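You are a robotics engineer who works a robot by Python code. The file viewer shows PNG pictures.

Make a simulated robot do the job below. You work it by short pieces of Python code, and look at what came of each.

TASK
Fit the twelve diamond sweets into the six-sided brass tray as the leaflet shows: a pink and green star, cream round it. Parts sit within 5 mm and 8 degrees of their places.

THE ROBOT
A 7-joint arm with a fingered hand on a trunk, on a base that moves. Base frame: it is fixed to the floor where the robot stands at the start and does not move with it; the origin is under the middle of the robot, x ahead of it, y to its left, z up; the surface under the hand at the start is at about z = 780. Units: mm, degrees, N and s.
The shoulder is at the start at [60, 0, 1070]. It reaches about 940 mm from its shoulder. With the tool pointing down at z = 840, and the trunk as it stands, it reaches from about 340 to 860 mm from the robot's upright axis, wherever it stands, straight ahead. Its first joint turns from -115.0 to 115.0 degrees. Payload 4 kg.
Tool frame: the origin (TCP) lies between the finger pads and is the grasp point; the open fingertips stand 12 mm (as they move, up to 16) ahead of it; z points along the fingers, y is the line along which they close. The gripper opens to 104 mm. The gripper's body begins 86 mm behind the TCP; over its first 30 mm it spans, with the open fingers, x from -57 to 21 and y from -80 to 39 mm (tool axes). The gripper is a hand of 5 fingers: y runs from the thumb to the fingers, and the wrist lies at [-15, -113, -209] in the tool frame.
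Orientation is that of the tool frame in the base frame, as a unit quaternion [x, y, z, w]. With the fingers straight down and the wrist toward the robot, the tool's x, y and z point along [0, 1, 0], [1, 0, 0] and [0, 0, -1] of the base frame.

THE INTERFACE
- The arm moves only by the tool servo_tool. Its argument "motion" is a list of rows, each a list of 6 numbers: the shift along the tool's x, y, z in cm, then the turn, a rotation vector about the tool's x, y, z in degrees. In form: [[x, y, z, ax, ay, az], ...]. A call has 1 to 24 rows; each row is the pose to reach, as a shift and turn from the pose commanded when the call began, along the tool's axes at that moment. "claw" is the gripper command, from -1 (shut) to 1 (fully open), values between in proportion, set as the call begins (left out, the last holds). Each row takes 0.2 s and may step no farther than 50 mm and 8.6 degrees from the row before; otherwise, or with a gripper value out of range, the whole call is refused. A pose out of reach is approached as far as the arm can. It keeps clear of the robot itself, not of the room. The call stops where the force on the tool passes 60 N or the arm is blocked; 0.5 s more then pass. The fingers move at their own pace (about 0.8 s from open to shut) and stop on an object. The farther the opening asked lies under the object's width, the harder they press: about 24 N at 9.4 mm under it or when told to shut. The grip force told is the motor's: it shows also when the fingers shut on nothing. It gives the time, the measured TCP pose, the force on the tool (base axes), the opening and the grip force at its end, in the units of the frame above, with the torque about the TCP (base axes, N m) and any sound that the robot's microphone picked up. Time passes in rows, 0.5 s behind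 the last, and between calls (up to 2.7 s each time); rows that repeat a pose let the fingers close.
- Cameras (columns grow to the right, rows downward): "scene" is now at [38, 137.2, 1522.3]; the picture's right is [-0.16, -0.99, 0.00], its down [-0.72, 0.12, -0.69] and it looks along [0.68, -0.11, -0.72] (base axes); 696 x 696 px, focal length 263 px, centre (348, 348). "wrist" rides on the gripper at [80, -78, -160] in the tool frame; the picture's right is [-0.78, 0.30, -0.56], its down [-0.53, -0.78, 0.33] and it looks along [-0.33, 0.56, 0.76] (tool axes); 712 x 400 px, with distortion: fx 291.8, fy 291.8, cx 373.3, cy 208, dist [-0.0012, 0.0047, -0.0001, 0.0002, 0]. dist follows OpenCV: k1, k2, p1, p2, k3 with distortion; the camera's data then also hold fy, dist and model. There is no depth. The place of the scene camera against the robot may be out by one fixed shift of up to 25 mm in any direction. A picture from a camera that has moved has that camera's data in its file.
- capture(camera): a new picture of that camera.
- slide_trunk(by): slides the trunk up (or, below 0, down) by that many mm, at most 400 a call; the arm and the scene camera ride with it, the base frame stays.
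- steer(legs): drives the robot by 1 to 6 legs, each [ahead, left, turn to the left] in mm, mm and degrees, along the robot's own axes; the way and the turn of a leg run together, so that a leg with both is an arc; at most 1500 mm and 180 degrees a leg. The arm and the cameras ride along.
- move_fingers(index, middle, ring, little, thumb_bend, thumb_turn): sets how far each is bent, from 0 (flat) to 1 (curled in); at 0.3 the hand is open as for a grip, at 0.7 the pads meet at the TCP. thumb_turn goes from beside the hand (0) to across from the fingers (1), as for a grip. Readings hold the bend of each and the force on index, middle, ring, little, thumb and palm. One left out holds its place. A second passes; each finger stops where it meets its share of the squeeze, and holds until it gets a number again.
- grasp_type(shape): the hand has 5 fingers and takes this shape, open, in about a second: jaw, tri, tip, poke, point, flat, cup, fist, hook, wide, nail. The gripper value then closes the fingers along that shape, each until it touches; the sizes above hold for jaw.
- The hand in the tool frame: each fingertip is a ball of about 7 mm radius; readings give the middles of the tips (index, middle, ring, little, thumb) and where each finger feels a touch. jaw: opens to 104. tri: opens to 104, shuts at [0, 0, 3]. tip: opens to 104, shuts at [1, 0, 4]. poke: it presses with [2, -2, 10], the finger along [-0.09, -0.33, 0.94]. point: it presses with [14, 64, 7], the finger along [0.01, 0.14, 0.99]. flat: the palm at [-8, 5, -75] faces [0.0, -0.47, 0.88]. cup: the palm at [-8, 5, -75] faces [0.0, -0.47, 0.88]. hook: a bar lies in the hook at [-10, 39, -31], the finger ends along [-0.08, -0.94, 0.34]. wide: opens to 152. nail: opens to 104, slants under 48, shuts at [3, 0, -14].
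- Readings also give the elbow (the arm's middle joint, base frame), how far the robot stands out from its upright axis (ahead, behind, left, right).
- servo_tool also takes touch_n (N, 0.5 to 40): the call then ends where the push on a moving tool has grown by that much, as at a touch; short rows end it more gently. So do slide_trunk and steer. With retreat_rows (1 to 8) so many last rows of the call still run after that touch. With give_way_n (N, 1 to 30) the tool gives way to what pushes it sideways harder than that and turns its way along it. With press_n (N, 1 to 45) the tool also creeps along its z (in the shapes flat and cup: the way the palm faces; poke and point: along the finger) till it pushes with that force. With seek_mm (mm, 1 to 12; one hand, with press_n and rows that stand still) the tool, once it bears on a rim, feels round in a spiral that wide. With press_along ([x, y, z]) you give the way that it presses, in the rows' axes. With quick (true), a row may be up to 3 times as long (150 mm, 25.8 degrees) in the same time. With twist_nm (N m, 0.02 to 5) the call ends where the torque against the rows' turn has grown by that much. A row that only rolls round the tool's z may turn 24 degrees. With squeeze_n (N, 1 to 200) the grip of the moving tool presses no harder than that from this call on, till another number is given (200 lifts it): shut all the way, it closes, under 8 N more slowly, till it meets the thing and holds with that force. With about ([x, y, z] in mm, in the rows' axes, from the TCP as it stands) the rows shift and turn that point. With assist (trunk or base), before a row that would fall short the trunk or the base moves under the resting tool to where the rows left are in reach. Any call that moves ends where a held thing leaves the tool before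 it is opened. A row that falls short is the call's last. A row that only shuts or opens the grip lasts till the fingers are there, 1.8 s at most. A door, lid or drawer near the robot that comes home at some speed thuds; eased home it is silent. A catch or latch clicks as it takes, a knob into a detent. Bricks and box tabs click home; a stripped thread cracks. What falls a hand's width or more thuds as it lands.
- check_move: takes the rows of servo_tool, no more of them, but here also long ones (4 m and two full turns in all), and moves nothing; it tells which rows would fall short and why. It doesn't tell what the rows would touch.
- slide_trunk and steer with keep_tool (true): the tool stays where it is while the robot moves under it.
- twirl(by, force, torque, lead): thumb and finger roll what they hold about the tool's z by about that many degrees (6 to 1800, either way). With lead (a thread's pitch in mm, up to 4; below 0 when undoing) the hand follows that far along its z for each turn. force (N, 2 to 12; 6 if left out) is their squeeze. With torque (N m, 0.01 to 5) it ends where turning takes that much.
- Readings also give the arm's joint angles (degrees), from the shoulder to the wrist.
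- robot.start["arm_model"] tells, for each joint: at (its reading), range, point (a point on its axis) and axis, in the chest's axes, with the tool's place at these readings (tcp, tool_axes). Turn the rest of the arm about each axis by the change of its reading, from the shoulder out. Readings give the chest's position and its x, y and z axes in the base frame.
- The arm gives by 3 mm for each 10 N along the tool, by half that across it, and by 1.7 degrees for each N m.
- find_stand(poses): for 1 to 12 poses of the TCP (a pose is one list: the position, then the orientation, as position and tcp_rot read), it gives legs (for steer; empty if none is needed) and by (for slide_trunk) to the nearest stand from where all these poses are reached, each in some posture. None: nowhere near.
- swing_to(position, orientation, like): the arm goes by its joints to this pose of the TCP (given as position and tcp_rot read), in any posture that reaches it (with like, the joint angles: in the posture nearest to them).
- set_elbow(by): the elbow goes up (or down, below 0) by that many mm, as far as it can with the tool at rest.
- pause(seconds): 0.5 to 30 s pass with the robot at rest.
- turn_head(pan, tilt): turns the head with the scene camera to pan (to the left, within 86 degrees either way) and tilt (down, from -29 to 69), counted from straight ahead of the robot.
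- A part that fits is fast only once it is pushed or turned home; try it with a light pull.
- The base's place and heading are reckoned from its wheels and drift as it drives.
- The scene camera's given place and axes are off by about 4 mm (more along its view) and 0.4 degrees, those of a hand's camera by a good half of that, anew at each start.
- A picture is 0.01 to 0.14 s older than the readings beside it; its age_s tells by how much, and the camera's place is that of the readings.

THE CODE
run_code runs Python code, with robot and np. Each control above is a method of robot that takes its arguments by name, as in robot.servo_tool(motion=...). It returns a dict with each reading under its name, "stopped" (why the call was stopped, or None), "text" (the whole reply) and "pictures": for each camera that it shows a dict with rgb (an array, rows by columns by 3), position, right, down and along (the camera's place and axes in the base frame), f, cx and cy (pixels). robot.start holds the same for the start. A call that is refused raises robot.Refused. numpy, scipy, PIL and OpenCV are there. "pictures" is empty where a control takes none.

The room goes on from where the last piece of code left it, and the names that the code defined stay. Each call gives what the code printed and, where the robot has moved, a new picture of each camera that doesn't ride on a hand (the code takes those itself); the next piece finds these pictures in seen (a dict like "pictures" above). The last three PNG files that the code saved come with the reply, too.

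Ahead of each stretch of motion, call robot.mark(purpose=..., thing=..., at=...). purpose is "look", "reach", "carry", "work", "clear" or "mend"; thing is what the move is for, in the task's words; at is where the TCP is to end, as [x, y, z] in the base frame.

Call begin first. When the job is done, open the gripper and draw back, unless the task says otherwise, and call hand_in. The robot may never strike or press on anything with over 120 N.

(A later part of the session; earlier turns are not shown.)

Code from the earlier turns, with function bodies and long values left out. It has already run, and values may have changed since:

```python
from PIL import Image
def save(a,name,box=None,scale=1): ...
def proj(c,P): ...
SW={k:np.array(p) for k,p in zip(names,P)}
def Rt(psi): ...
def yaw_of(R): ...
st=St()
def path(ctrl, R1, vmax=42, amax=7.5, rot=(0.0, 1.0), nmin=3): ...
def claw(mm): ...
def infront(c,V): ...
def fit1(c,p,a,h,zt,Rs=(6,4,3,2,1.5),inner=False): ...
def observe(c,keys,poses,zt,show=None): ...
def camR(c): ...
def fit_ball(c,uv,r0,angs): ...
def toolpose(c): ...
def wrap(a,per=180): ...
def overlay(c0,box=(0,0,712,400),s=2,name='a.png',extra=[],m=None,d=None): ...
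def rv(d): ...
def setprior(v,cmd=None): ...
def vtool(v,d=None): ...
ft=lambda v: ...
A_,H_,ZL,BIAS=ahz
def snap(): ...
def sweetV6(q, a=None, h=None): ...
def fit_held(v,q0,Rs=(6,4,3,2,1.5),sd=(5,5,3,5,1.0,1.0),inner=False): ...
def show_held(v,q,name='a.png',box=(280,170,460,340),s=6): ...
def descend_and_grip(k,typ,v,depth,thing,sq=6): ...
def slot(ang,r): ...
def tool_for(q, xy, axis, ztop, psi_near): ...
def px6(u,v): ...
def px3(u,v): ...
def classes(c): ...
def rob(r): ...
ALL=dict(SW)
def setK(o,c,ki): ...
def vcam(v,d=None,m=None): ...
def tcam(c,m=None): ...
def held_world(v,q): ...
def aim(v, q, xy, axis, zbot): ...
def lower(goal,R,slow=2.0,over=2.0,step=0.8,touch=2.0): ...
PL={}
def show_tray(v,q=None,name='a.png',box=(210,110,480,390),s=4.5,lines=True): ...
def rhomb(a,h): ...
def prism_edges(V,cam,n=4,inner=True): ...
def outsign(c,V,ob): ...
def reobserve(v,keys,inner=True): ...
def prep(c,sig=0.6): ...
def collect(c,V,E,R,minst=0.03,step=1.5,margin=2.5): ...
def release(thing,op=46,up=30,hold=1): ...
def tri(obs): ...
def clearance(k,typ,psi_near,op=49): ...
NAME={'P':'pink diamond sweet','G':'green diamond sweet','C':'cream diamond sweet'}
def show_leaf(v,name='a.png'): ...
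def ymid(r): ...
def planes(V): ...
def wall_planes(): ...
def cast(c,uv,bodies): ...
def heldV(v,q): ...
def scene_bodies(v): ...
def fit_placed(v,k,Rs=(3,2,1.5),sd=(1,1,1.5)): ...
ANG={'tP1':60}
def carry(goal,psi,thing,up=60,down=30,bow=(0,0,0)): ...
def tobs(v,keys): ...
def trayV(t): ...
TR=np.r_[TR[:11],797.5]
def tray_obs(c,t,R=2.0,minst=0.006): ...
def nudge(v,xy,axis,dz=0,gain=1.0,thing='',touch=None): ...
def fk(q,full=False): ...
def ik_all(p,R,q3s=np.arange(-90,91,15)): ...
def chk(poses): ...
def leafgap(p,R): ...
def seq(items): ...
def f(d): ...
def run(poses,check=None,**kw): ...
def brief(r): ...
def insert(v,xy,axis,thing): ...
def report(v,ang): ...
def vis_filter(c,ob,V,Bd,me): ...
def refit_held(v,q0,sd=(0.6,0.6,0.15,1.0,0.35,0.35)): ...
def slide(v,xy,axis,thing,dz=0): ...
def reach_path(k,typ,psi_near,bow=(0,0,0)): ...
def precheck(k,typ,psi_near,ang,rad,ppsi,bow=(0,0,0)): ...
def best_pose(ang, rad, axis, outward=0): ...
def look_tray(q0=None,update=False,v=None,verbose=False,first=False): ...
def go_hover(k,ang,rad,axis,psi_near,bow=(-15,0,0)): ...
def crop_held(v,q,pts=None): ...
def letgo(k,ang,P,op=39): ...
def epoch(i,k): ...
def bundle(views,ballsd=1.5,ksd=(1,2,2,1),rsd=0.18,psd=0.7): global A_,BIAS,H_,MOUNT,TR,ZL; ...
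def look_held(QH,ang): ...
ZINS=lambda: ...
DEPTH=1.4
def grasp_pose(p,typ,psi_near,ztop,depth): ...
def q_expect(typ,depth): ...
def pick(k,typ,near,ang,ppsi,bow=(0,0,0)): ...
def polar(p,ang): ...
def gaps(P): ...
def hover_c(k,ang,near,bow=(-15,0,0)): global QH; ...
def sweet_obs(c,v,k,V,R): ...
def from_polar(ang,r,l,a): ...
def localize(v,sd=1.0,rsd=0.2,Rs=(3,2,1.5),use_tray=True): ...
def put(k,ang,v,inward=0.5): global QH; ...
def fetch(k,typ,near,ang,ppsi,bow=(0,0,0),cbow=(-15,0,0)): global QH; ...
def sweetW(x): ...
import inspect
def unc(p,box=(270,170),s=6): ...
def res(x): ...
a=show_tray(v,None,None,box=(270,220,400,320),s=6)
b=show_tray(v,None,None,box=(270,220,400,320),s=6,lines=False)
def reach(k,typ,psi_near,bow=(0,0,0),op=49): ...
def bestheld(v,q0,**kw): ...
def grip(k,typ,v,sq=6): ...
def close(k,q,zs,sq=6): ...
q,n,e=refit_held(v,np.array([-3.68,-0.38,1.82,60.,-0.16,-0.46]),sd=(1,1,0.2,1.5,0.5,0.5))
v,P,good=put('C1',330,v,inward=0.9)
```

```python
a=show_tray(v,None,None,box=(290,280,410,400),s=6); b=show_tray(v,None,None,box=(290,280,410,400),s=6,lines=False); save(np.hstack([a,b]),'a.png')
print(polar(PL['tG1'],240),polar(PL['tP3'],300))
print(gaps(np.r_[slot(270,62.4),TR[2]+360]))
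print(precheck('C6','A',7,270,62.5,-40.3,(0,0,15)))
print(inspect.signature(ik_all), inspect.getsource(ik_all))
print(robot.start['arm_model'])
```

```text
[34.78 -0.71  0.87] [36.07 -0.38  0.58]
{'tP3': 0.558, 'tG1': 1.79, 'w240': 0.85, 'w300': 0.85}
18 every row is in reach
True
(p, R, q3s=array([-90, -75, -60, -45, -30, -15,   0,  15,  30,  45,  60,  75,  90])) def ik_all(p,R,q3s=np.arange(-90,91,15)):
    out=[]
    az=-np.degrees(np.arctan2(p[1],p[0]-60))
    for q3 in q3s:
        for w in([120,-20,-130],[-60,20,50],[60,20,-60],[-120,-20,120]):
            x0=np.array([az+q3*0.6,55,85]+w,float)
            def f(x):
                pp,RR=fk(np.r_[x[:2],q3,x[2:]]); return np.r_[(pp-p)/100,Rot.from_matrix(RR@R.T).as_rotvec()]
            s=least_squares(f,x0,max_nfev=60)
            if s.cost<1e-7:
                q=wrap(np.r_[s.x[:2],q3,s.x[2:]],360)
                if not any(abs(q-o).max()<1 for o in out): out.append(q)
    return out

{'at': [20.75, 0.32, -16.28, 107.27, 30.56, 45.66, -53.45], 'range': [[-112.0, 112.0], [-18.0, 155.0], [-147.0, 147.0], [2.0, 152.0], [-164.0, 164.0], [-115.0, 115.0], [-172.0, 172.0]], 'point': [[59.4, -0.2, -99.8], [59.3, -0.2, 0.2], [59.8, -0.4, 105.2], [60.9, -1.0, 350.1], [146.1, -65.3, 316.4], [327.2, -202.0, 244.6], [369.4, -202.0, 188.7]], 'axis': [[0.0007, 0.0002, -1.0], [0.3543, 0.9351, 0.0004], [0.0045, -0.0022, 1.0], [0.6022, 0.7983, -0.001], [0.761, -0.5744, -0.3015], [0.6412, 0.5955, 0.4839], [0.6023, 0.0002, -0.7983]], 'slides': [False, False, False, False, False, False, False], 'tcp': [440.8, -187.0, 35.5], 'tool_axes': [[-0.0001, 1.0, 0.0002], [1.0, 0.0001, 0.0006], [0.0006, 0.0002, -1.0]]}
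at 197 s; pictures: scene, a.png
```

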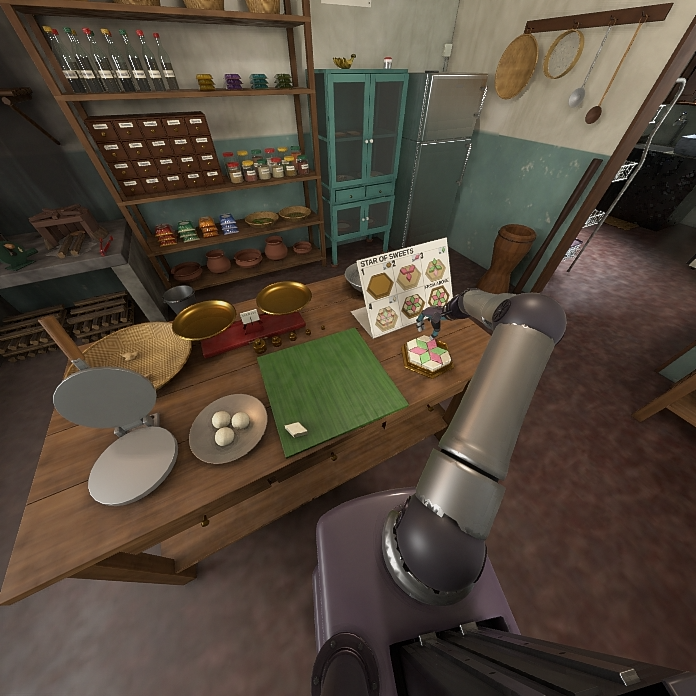

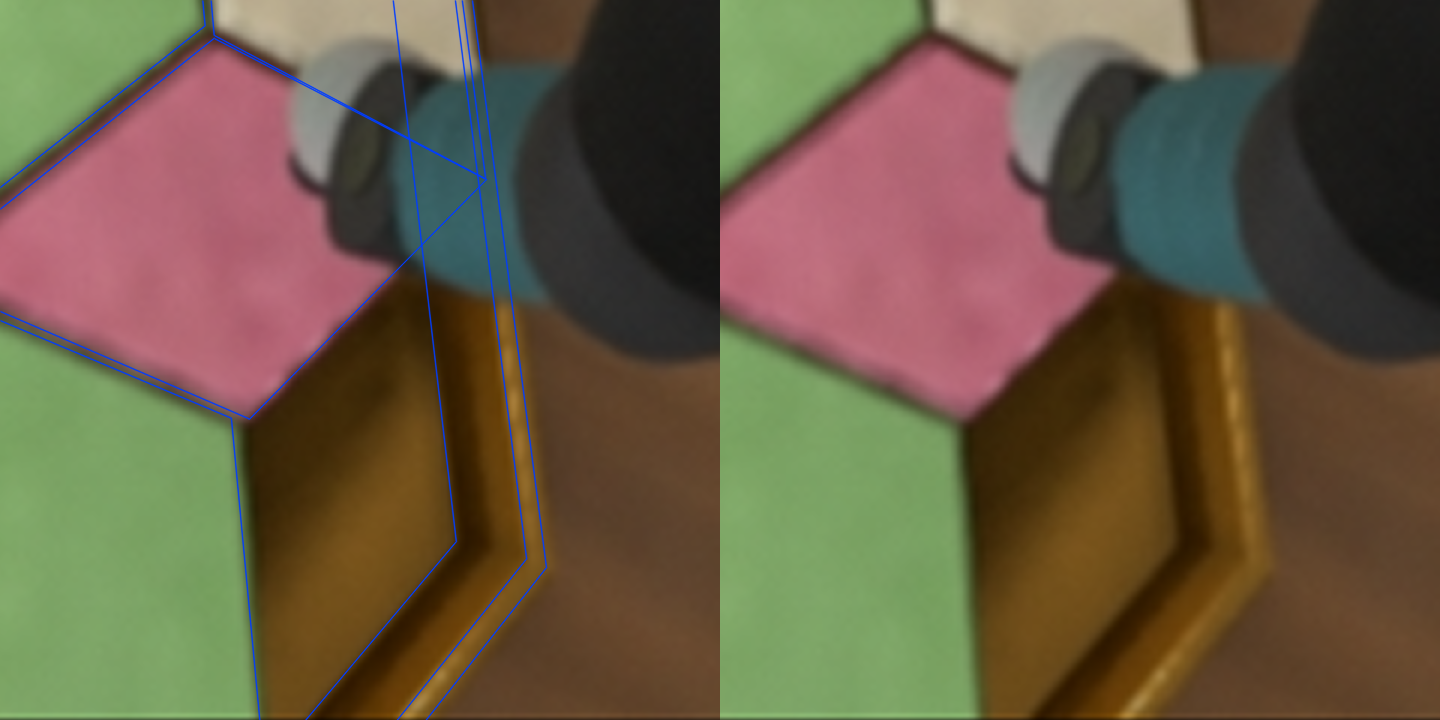

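```python
PL['tG1']=ALL['tG1']=from_polar(240,35.2,0.2,0.5)
print(gaps(np.r_[slot(270,62.4),TR[2]+360]))
v=fetch('C6','A',7,270,-40.3,bow=(0,0,15),cbow=(-10,0,0))
```

```text
{'tP3': 0.558, 'tG1': 0.983, 'w240': 0.85, 'w300': 0.85}
18 every row is in reach
t 202.0 pos [395.6 225.7 846.4] yaw 6.5 err [ 3.8 -1.2  1. ] F [0.5, 0.1, -0.4] open 48.1 ff [0.1, 0.1, 0.0] q [-14, 32, 32, 130, 69, -36, -46] | stopped None 
target [-0.46 -0.56  0.69] 138 0.15
target [-0.5  -0.6   0.62] 97 0.17
t 203.7 pos [391.7 228.3 814.6] yaw 7.4 err [ 2.4  1.6 -0.7] F [0.7, -0.6, -0.3] open 48.1 ff [0.0, 0.1, 0.0] q [-14, 39, 31, 129, 60, -40, -40] | stopped None 
   fit [-4.21  0.56  2.94 59.61  0.24 -0.15] 145 0.12
   fit [-4.16  0.3   2.63 59.78  0.01 -0.01] 94 0.09
before closing [-4.2  0.6  2.9 59.6  0.2 -0.1] 145 0.12 zs 2.561042864905403
t 205.3 pos [391.3 228.3 814.1] yaw 7.4 err [ 2.   1.6 -1.2] F [0.6, 0.0, 0.4] open 32.4 ff [2.6, 2.9, 5.6] q [-14, 39, 31, 129, 60, -40, -40] | stopped None 
   fit [-4.39  1.19  2.36 60.56  0.01 -0.43] 99 0.1
   fit [-4.39  1.21  2.36 60.61  0.03 -0.43] 63 0.09
held [-4.39  1.19  2.36 60.56  0.01 -0.43] 99 0.1 finger mid -0.10
t 210.7 pos [ 637.5 -319.3  842.9] yaw -41.1 err [-1.3  0.8 -1. ] F [0.4, 0.2, 0.3] open 32.6 ff [3.0, 3.0, 6.0] q [39, 54, 17, 78, 118, -21, -119] | stopped None 
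loc [-1.39 -0.45 -0.54  0.79 -0.58  0.19] 270 {'tP3': 29}
held [-3.98  1.05  2.26 59.59  0.   -0.31] 103 0.28 change [ 0.41 -0.14 -0.09 -0.97 -0.01  0.12]
   tC4 [62.98 -1.02  0.82] -> [62.38 -1.37  1.5 ] 32 0.07 [0.15 0.12 0.3 ]
polar [63.53 -2.03 -0.33] tcp z 843.0 gaps {'tP3': 2.499, 'tG1': 0.79, 'w240': -1.2, 'w300': 0.716}
at 211 s; pictures: scene, c.png, b.png, a.png
```

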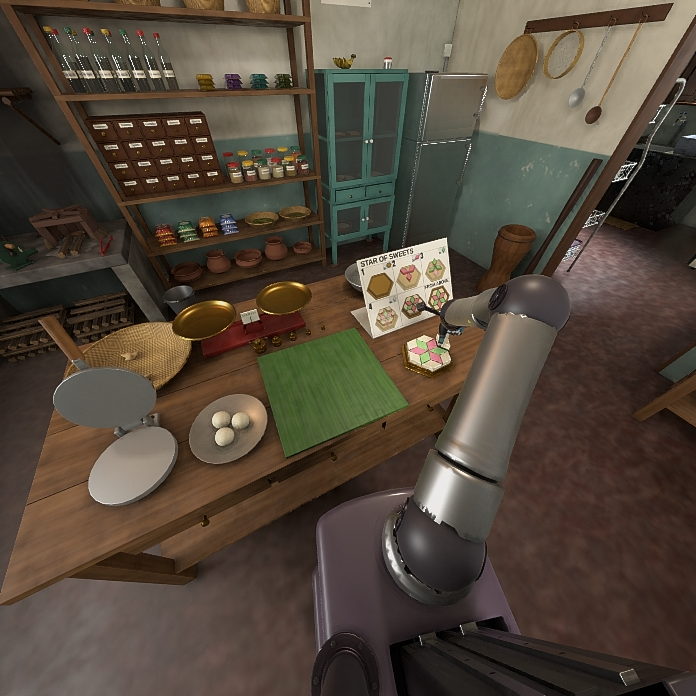

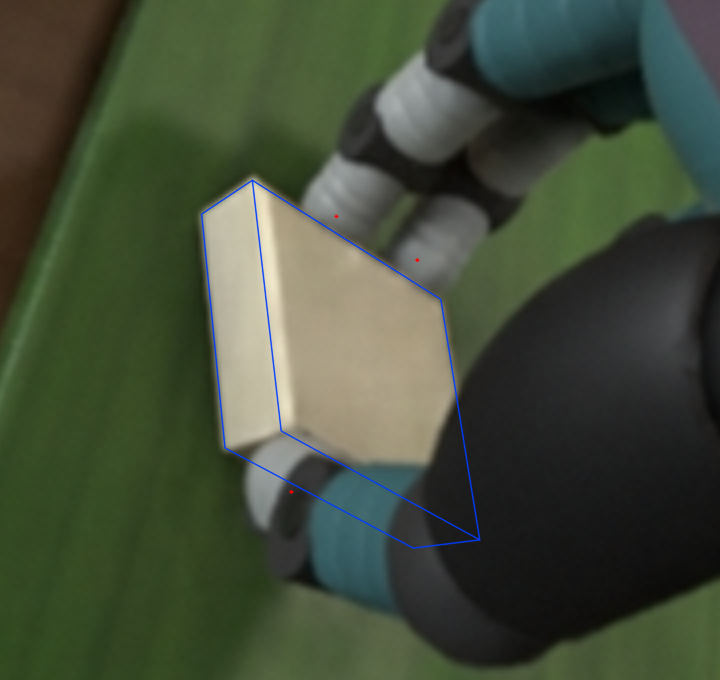

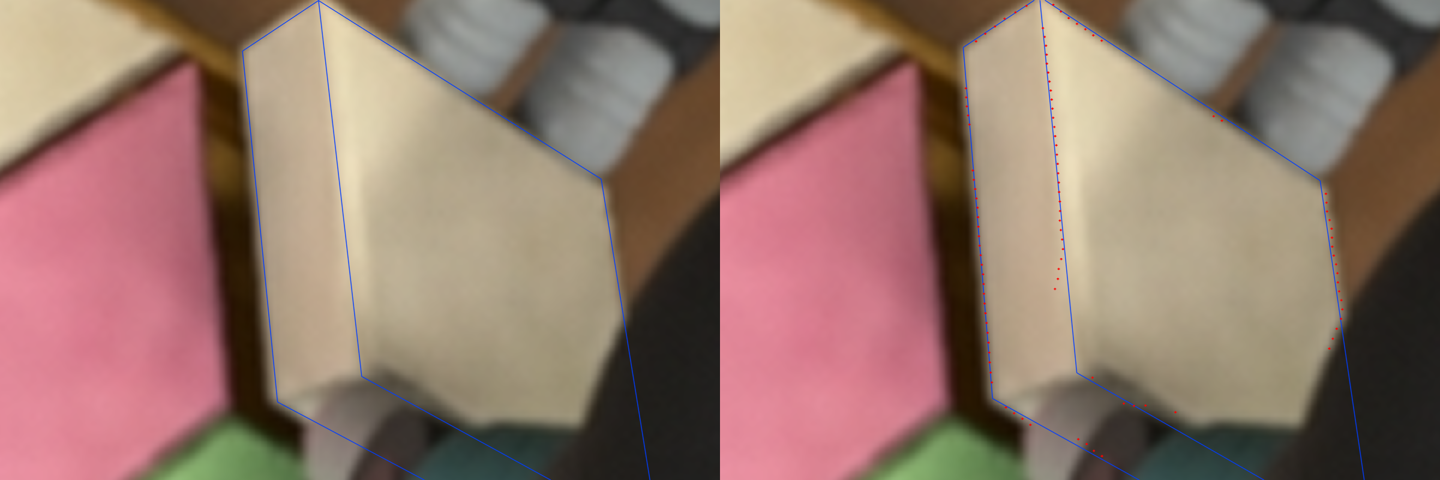

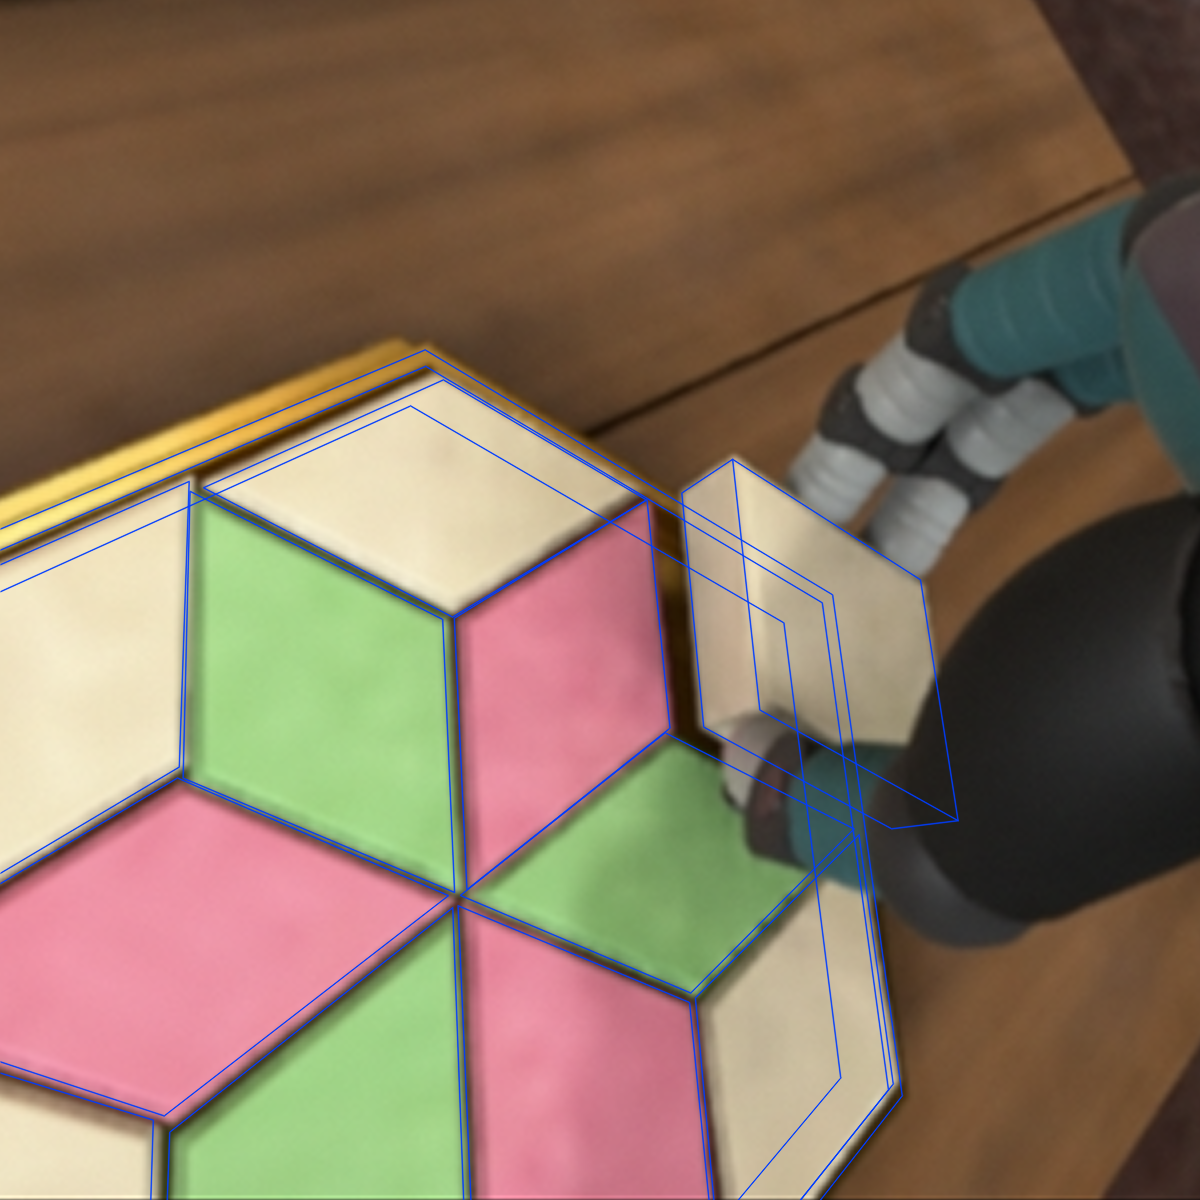

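```python
v,P,good=put('C6',270,v,inward=0.9); print(good)
```

```text
best [62.44 -0.18  0.  ] {'tP3': 0.689, 'tG1': 0.929, 'w240': 0.719, 'w300': 0.904}
t 212.4 pos [ 639.7 -319.   828.1] yaw -41.1 err [-1.1  1.3 -1.7] F [-0.8, 0.1, 0.0] open 31.2 ff [2.5, 2.9, 5.6] q [38, 56, 16, 77, 118, -20, -117] | stopped None 
loc [-1.43 -0.7   0.15  0.83 -0.66  0.08] 282 {}
held [-4.78  1.15  2.33 60.68 -0.18 -0.84] 104 0.52 change [-0.55  0.01  0.01  0.51 -0.18 -0.46]
   tC1 [61.4  -0.43  0.16] -> [62.15  0.01  0.8 ] 19 0.05 [0.4  0.94 0.59]
polar [64.66  0.09 -0.22] tcp z 829.4 gaps {'tP3': 2.443, 'tG1': 2.873, 'w240': -1.1, 'w300': -1.266}
t 213.0 pos [ 639.8 -318.6  829.7] yaw -40.7 err [ 0.3 -1.1 -0.1] F [-0.2, -0.5, -0.6] open 31.1 ff [2.5, 2.9, 5.6] q [38, 56, 16, 78, 118, -20, -118] | stopped None 
loc [-1.18 -0.58  0.28  0.81 -0.16  0.24] 205 {}
held [-4.42  0.89  2.31 60.42 -0.03 -0.54] 69 0.29 change [-0.2  -0.24 -0.01  0.25 -0.03 -0.16]
   tC4 [62.98 -1.02  0.82] -> [63.2   0.11  1.48] 29 0.08 [0.19 0.15 0.33]
   tC1 [61.4  -0.43  0.16] -> [62.06 -0.03  0.89] 22 0.07 [0.38 0.94 0.49]
polar [62.65  0.1   0.26] tcp z 830.0 gaps {'tP3': 0.774, 'tG1': 1.388, 'w240': 0.543, 'w300': 0.533}
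t 214.8 pos [ 638.9 -317.2  851.4] yaw -40.6 err [-0.6  0.3 -0.4] F [0.6, 0.7, -0.5] open 38.6 ff [0.0, 0.0, 0.0] q [39, 53, 18, 78, 120, -22, -121] | stopped None 
loc [-1.71 -0.47  1.8   0.71 -0.44  0.17] 253 {}
   tP1 [36.53 -0.14 -0.03] -> [36.53 -0.14 -0.03] 0 9 None
   tP2 [36.19 -0.55  0.59] -> [36.19 -0.55  0.59] 0 9 None
   tP3 [36.07 -0.38  0.58] -> [36.07 -0.38  0.58] 0 9 None
   tG1 [35.2  0.2  0.5] -> [35.2  0.2  0.5] 0 9 None
   tG3 [36.9   0.15  0.3 ] -> [36.9   0.15  0.3 ] 0 9 None
   tG2 [35.7  0.7  0.6] -> [35.7  0.7  0.6] 0 9 None
   tC4 [62.98 -1.02  0.82] -> [62.77 -0.9   1.23] 32 0.08 [0.99 0.18 0.27]
   tC3 [62.59 -0.64  0.11] -> [62.8  -0.52  0.2 ] 47 0.06 [0.98 0.18 0.14]
   tC2 [63.31 -0.19 -0.4 ] -> [63.31 -0.19 -0.4 ] 0 9 None
   tC5 [61.91 -0.02  0.02] -> [61.91 -0.02  0.02] 0 9 None
   tC1 [61.4  -0.43  0.16] -> [61.4  -0.43  0.16] 0 9 None
   tC6 [62.65  0.1   0.26] -> [62.65  0.1   0.26] 0 9 None
True
at 215 s; pictures: scene, b.png, a.png
```

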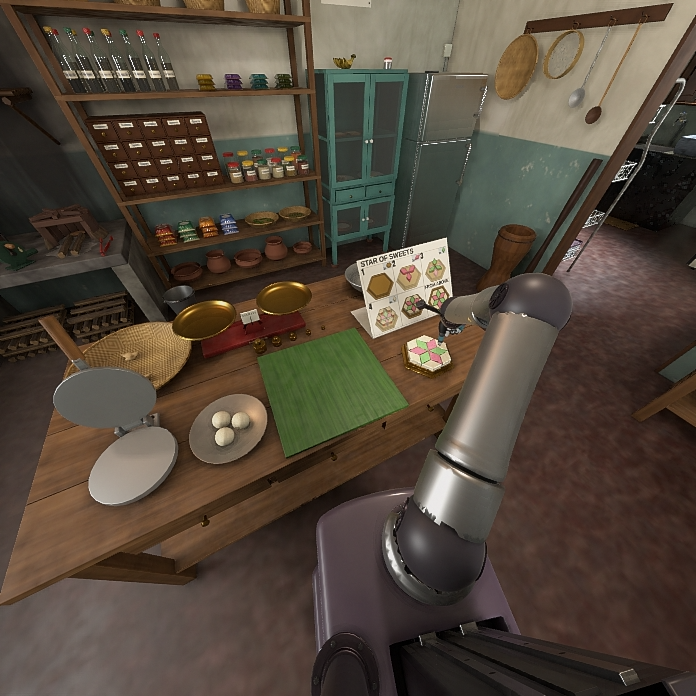

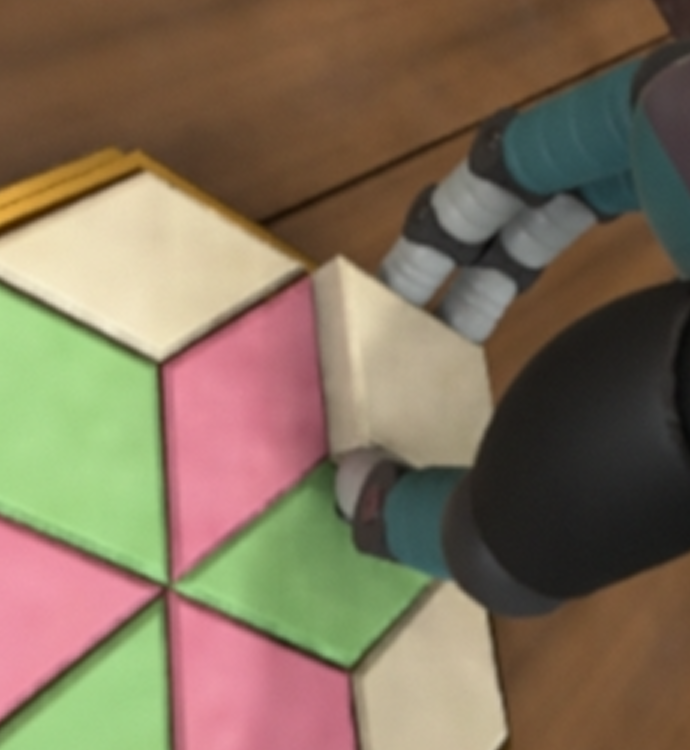

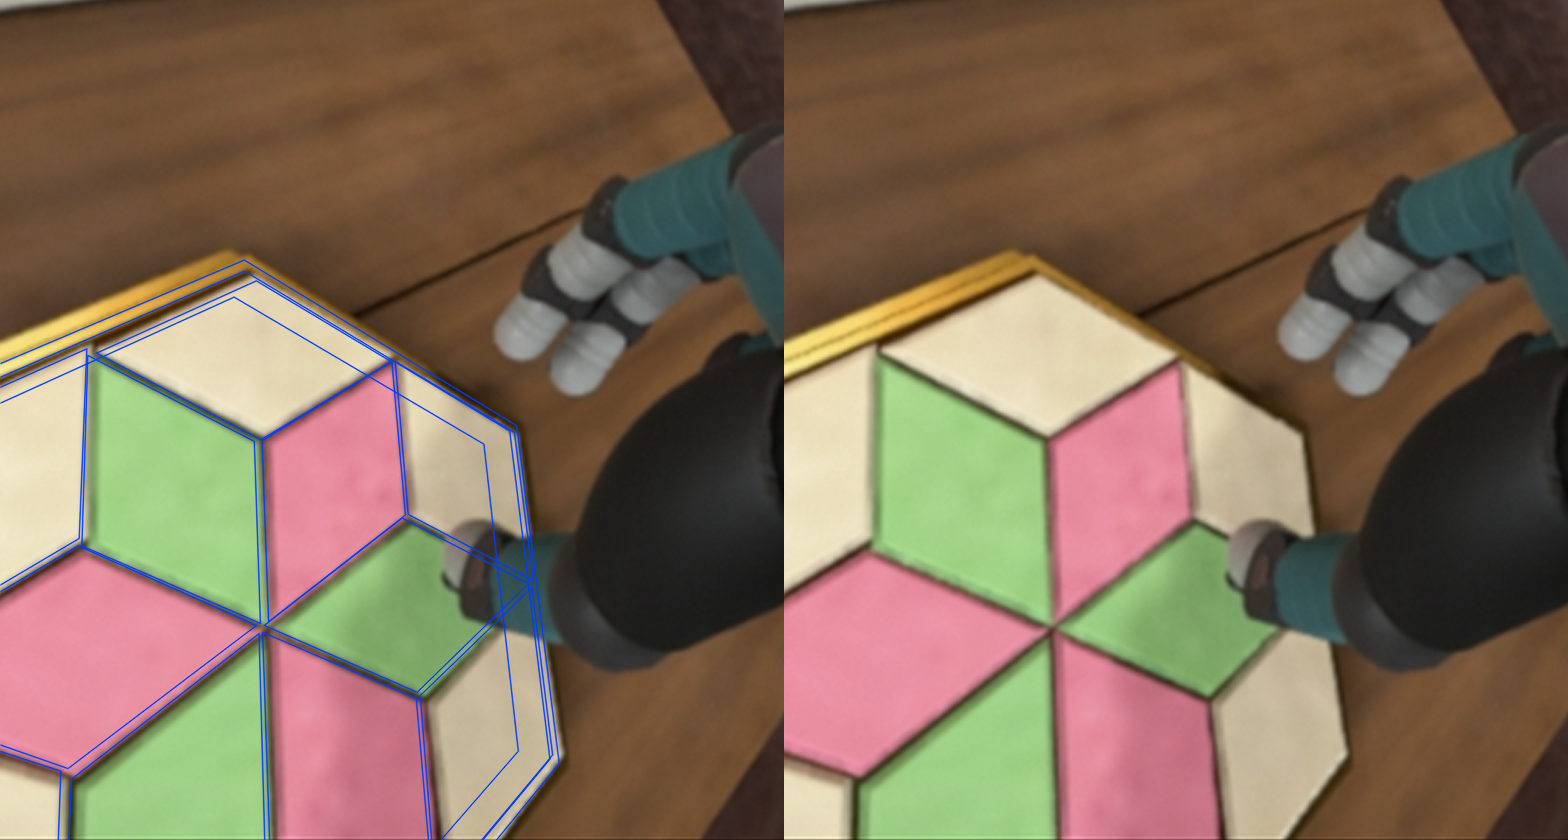

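```python
g=np.array([535.,-325.,925.])
poses=path([st.p+[0,0,45],g],Rt(-30),vmax=30)
print(chk(poses))
robot.mark(purpose='clear',thing=NAME['C'],at=[float(x) for x in g])
r=run(poses,claw=1)
v=snap(); print(localize(v)); Image.fromarray(v['c']['rgb']).resize((1424,800),Image.LANCZOS).save('c.png')
c=vcam(v); m=proj(c,np.r_[TR[:2],810]); box=(int(m[0]-95),int(m[1]-85),int(m[0]+95),int(m[1]+85)); print(box)
show_tray(v,None,'a.png',box=box,s=6,lines=False); show_tray(v,None,'b.png',box=box,s=6); VF=v
```

```text
every row is in reach
t 216.5 pos [ 534.4 -325.6  923.5] yaw -30.4 err [-0.6 -0.6 -1.5] F [-0.1, -0.2, 0.1] open 102.0 ff [0.1, 0.0, 0.0] q [63, 39, 35, 97, 127, -18, -145] | stopped None 
(array([-0.28, -0.5 ,  0.01,  0.17,  0.03, -0.15]), array([0.39, 0.4 , 0.57, 0.15, 0.16, 0.1 ]), 245, {})
(135, 111, 325, 281)
at 216 s; pictures: scene, c.png, a.png, b.png
```

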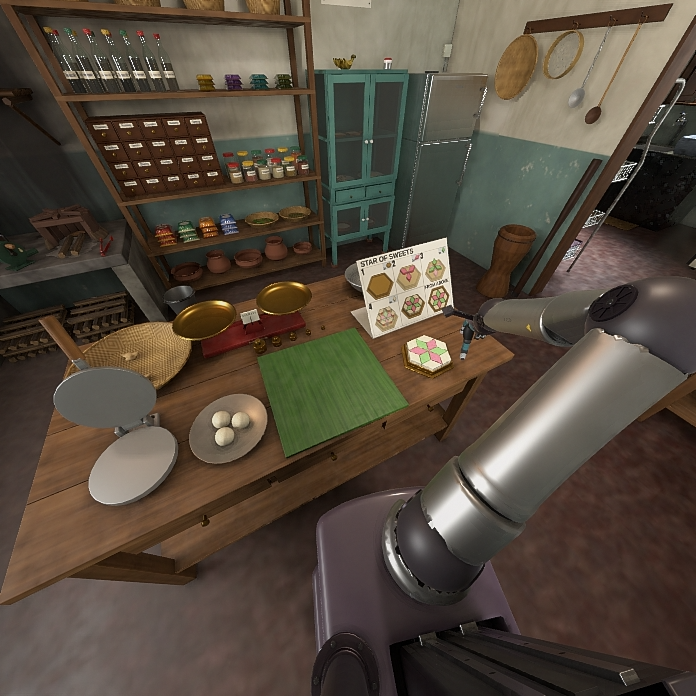

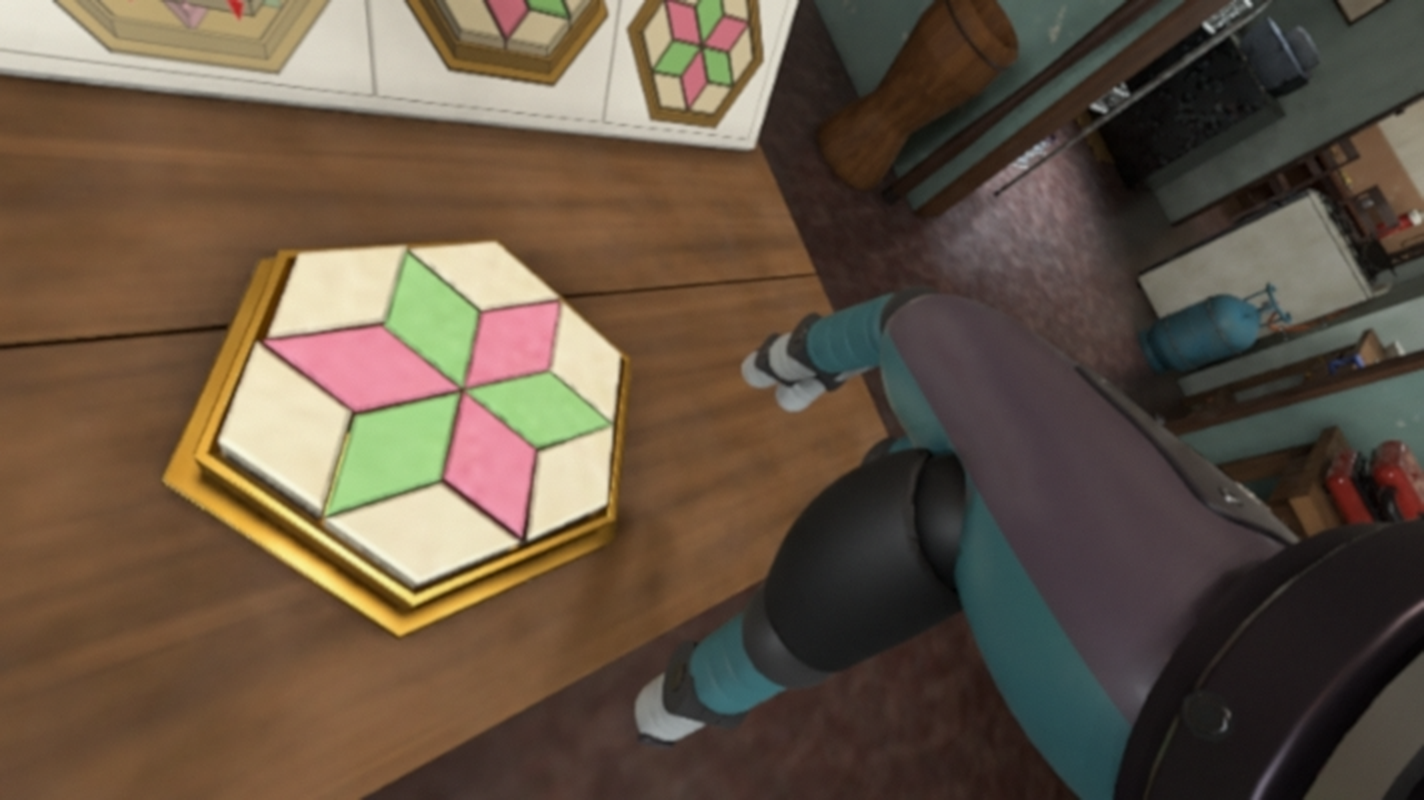

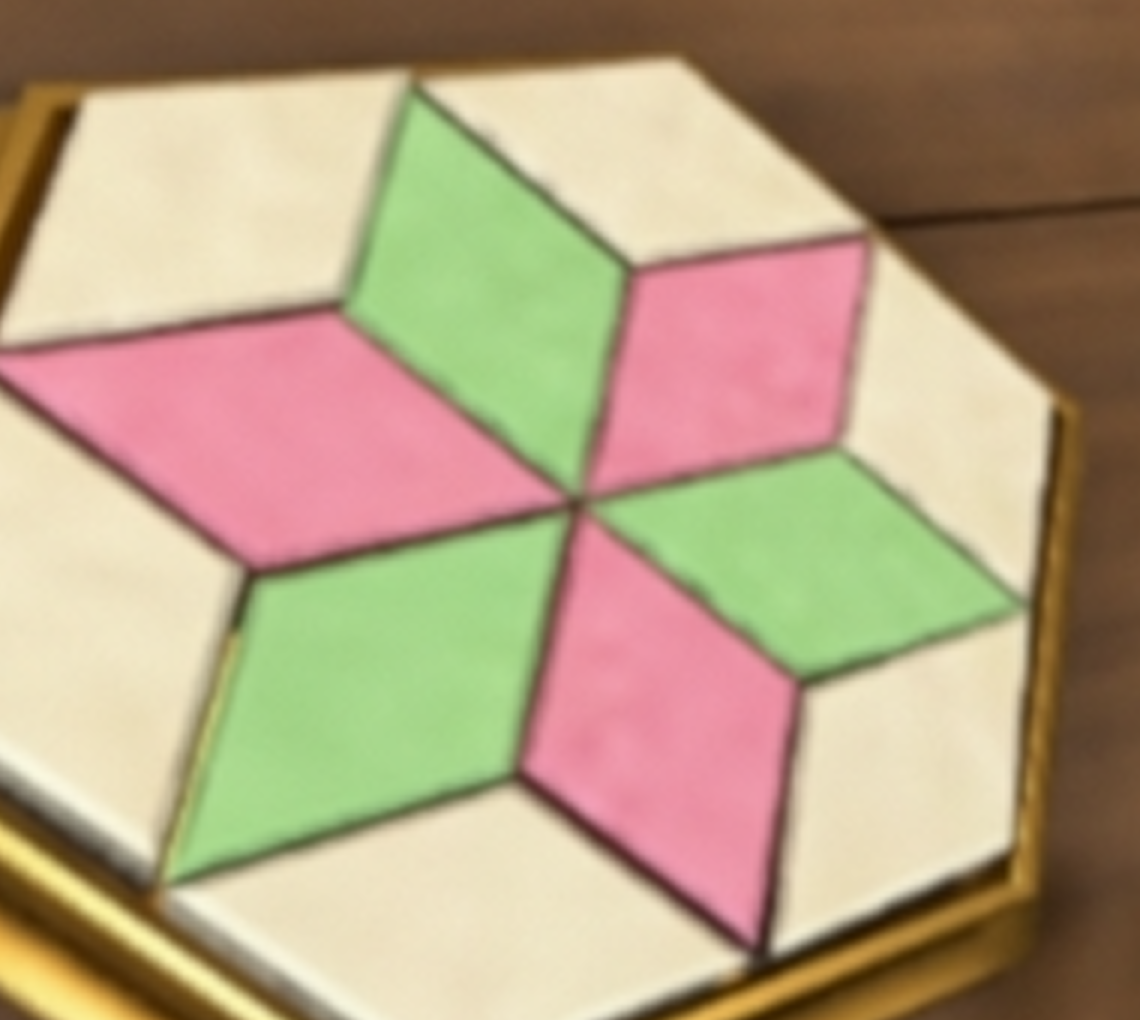

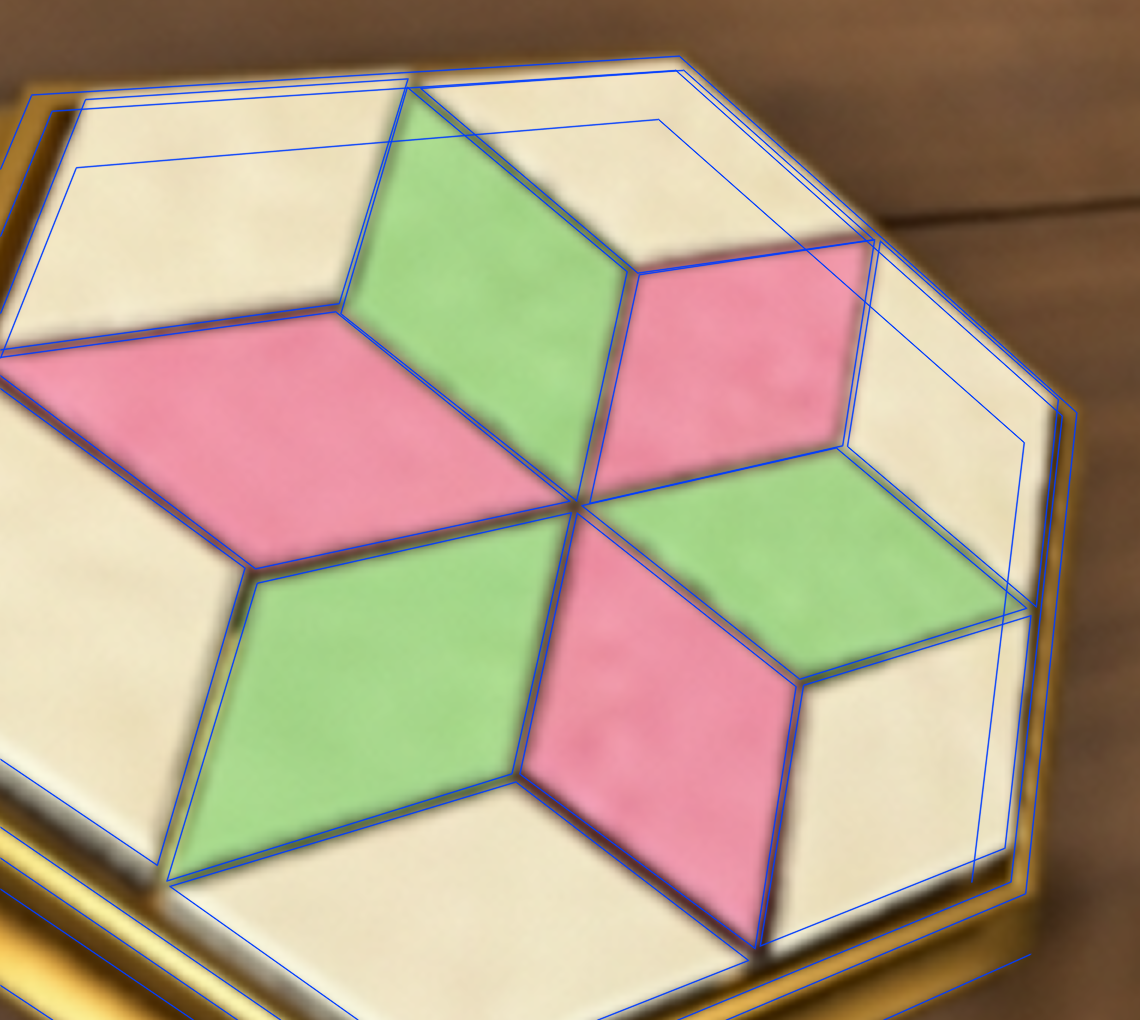

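```python
for k in PL:
    nom=62.3 if k[1]=='C' else 36.0; p=polar(PL[k],ANG[k]); print(k,ANG[k],'offset %.1f mm, %.1f deg'%(np.hypot(p[0]-nom,p[1]),p[2]))
s1=robot.capture(camera='scene')['pictures']['scene']['rgb']; s0=robot.start['pictures']['scene']['rgb']
bx=(20,225,530,520)
a=np.array(Image.fromarray(s0).crop(bx).resize((1275,738),Image.LANCZOS)); b=np.array(Image.fromarray(s1).crop(bx).resize((1275,738),Image.LANCZOS)); save(np.vstack([a,b]),'a.png')
Image.fromarray(s1).crop((350,230,480,390)).resize((910,1120),Image.BICUBIC).save('b.png')
```

```text
tP1 60 offset 0.5 mm, -0.0 deg
tP2 180 offset 0.6 mm, 0.6 deg
tP3 300 offset 0.4 mm, 0.6 deg
tG1 240 offset 0.8 mm, 0.5 deg
tG3 120 offset 0.9 mm, 0.3 deg
tG2 0 offset 0.8 mm, 0.6 deg
tC4 90 offset 1.2 mm, 0.8 deg
tC3 30 offset 0.7 mm, 0.2 deg
tC2 150 offset 1.0 mm, -0.4 deg
tC5 210 offset 0.4 mm, 0.0 deg
tC1 330 offset 1.0 mm, 0.2 deg
tC6 270 offset 0.4 mm, 0.3 deg
at 216 s; pictures: a.png, b.png
```

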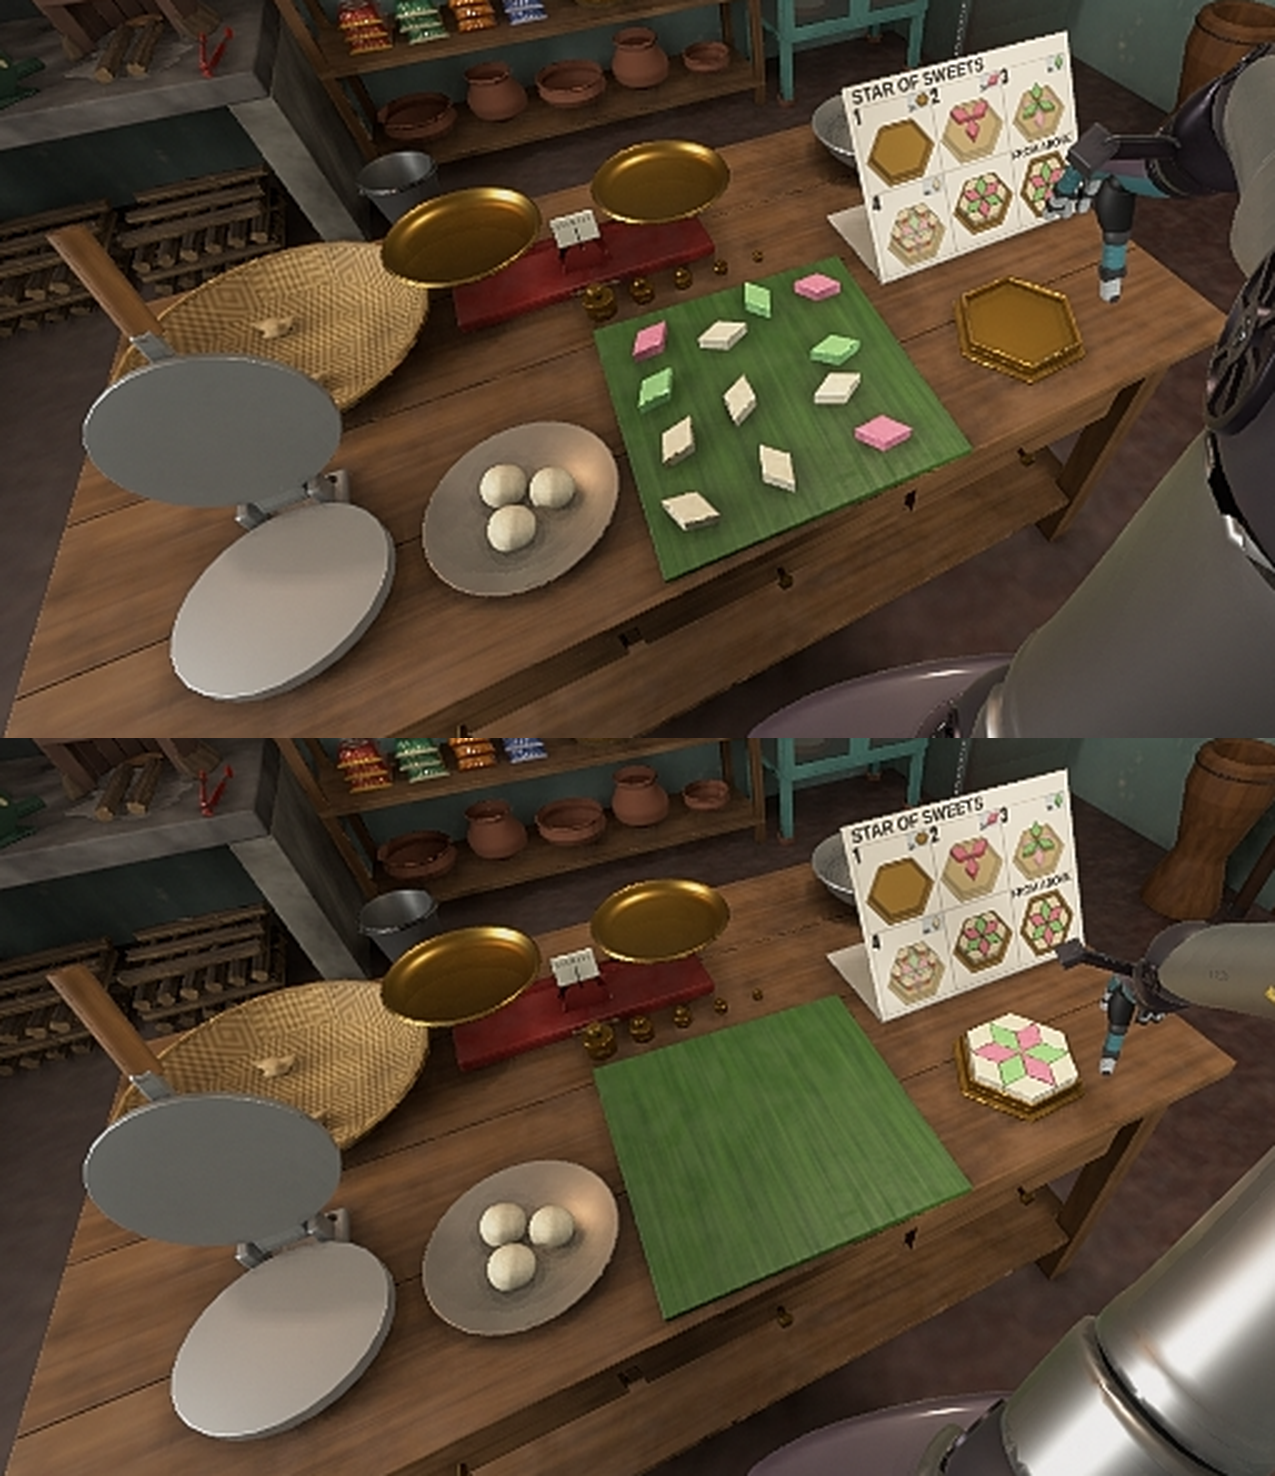

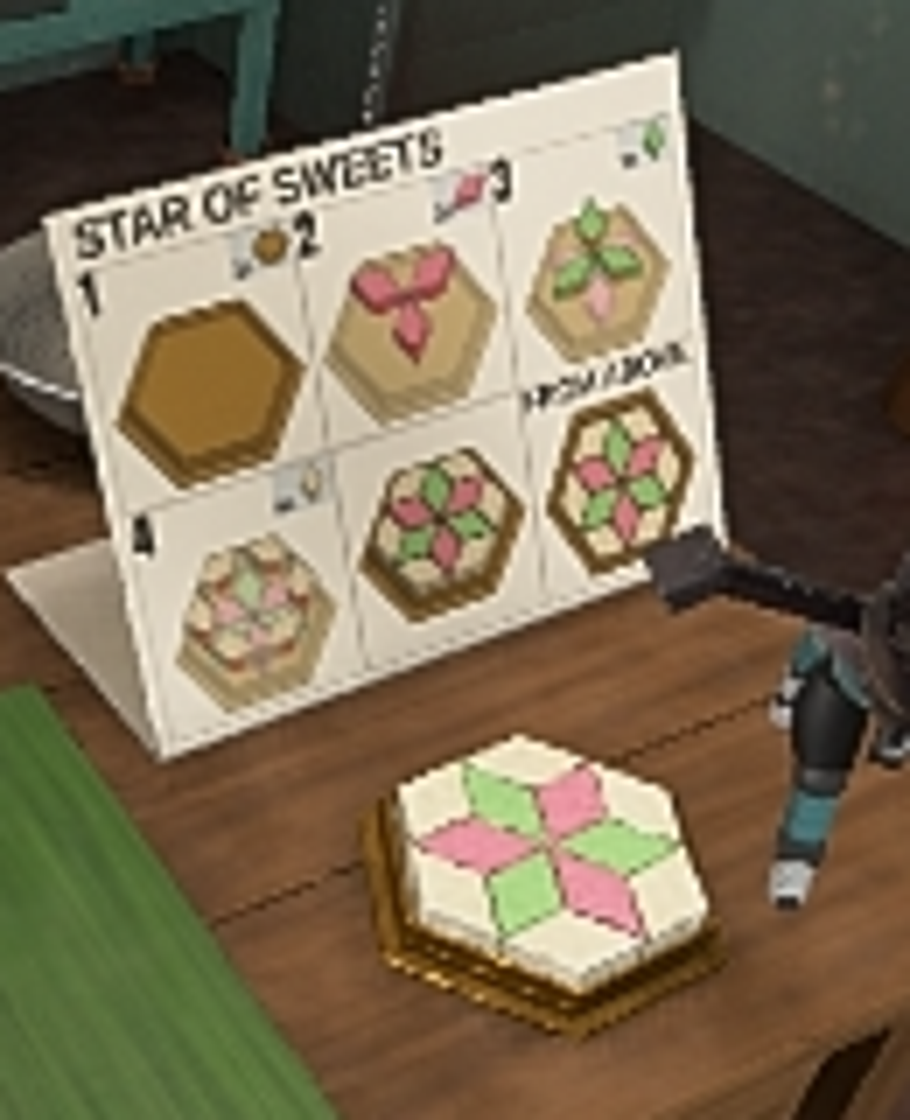

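Request:
hand_in()

```text
Handed in.
```

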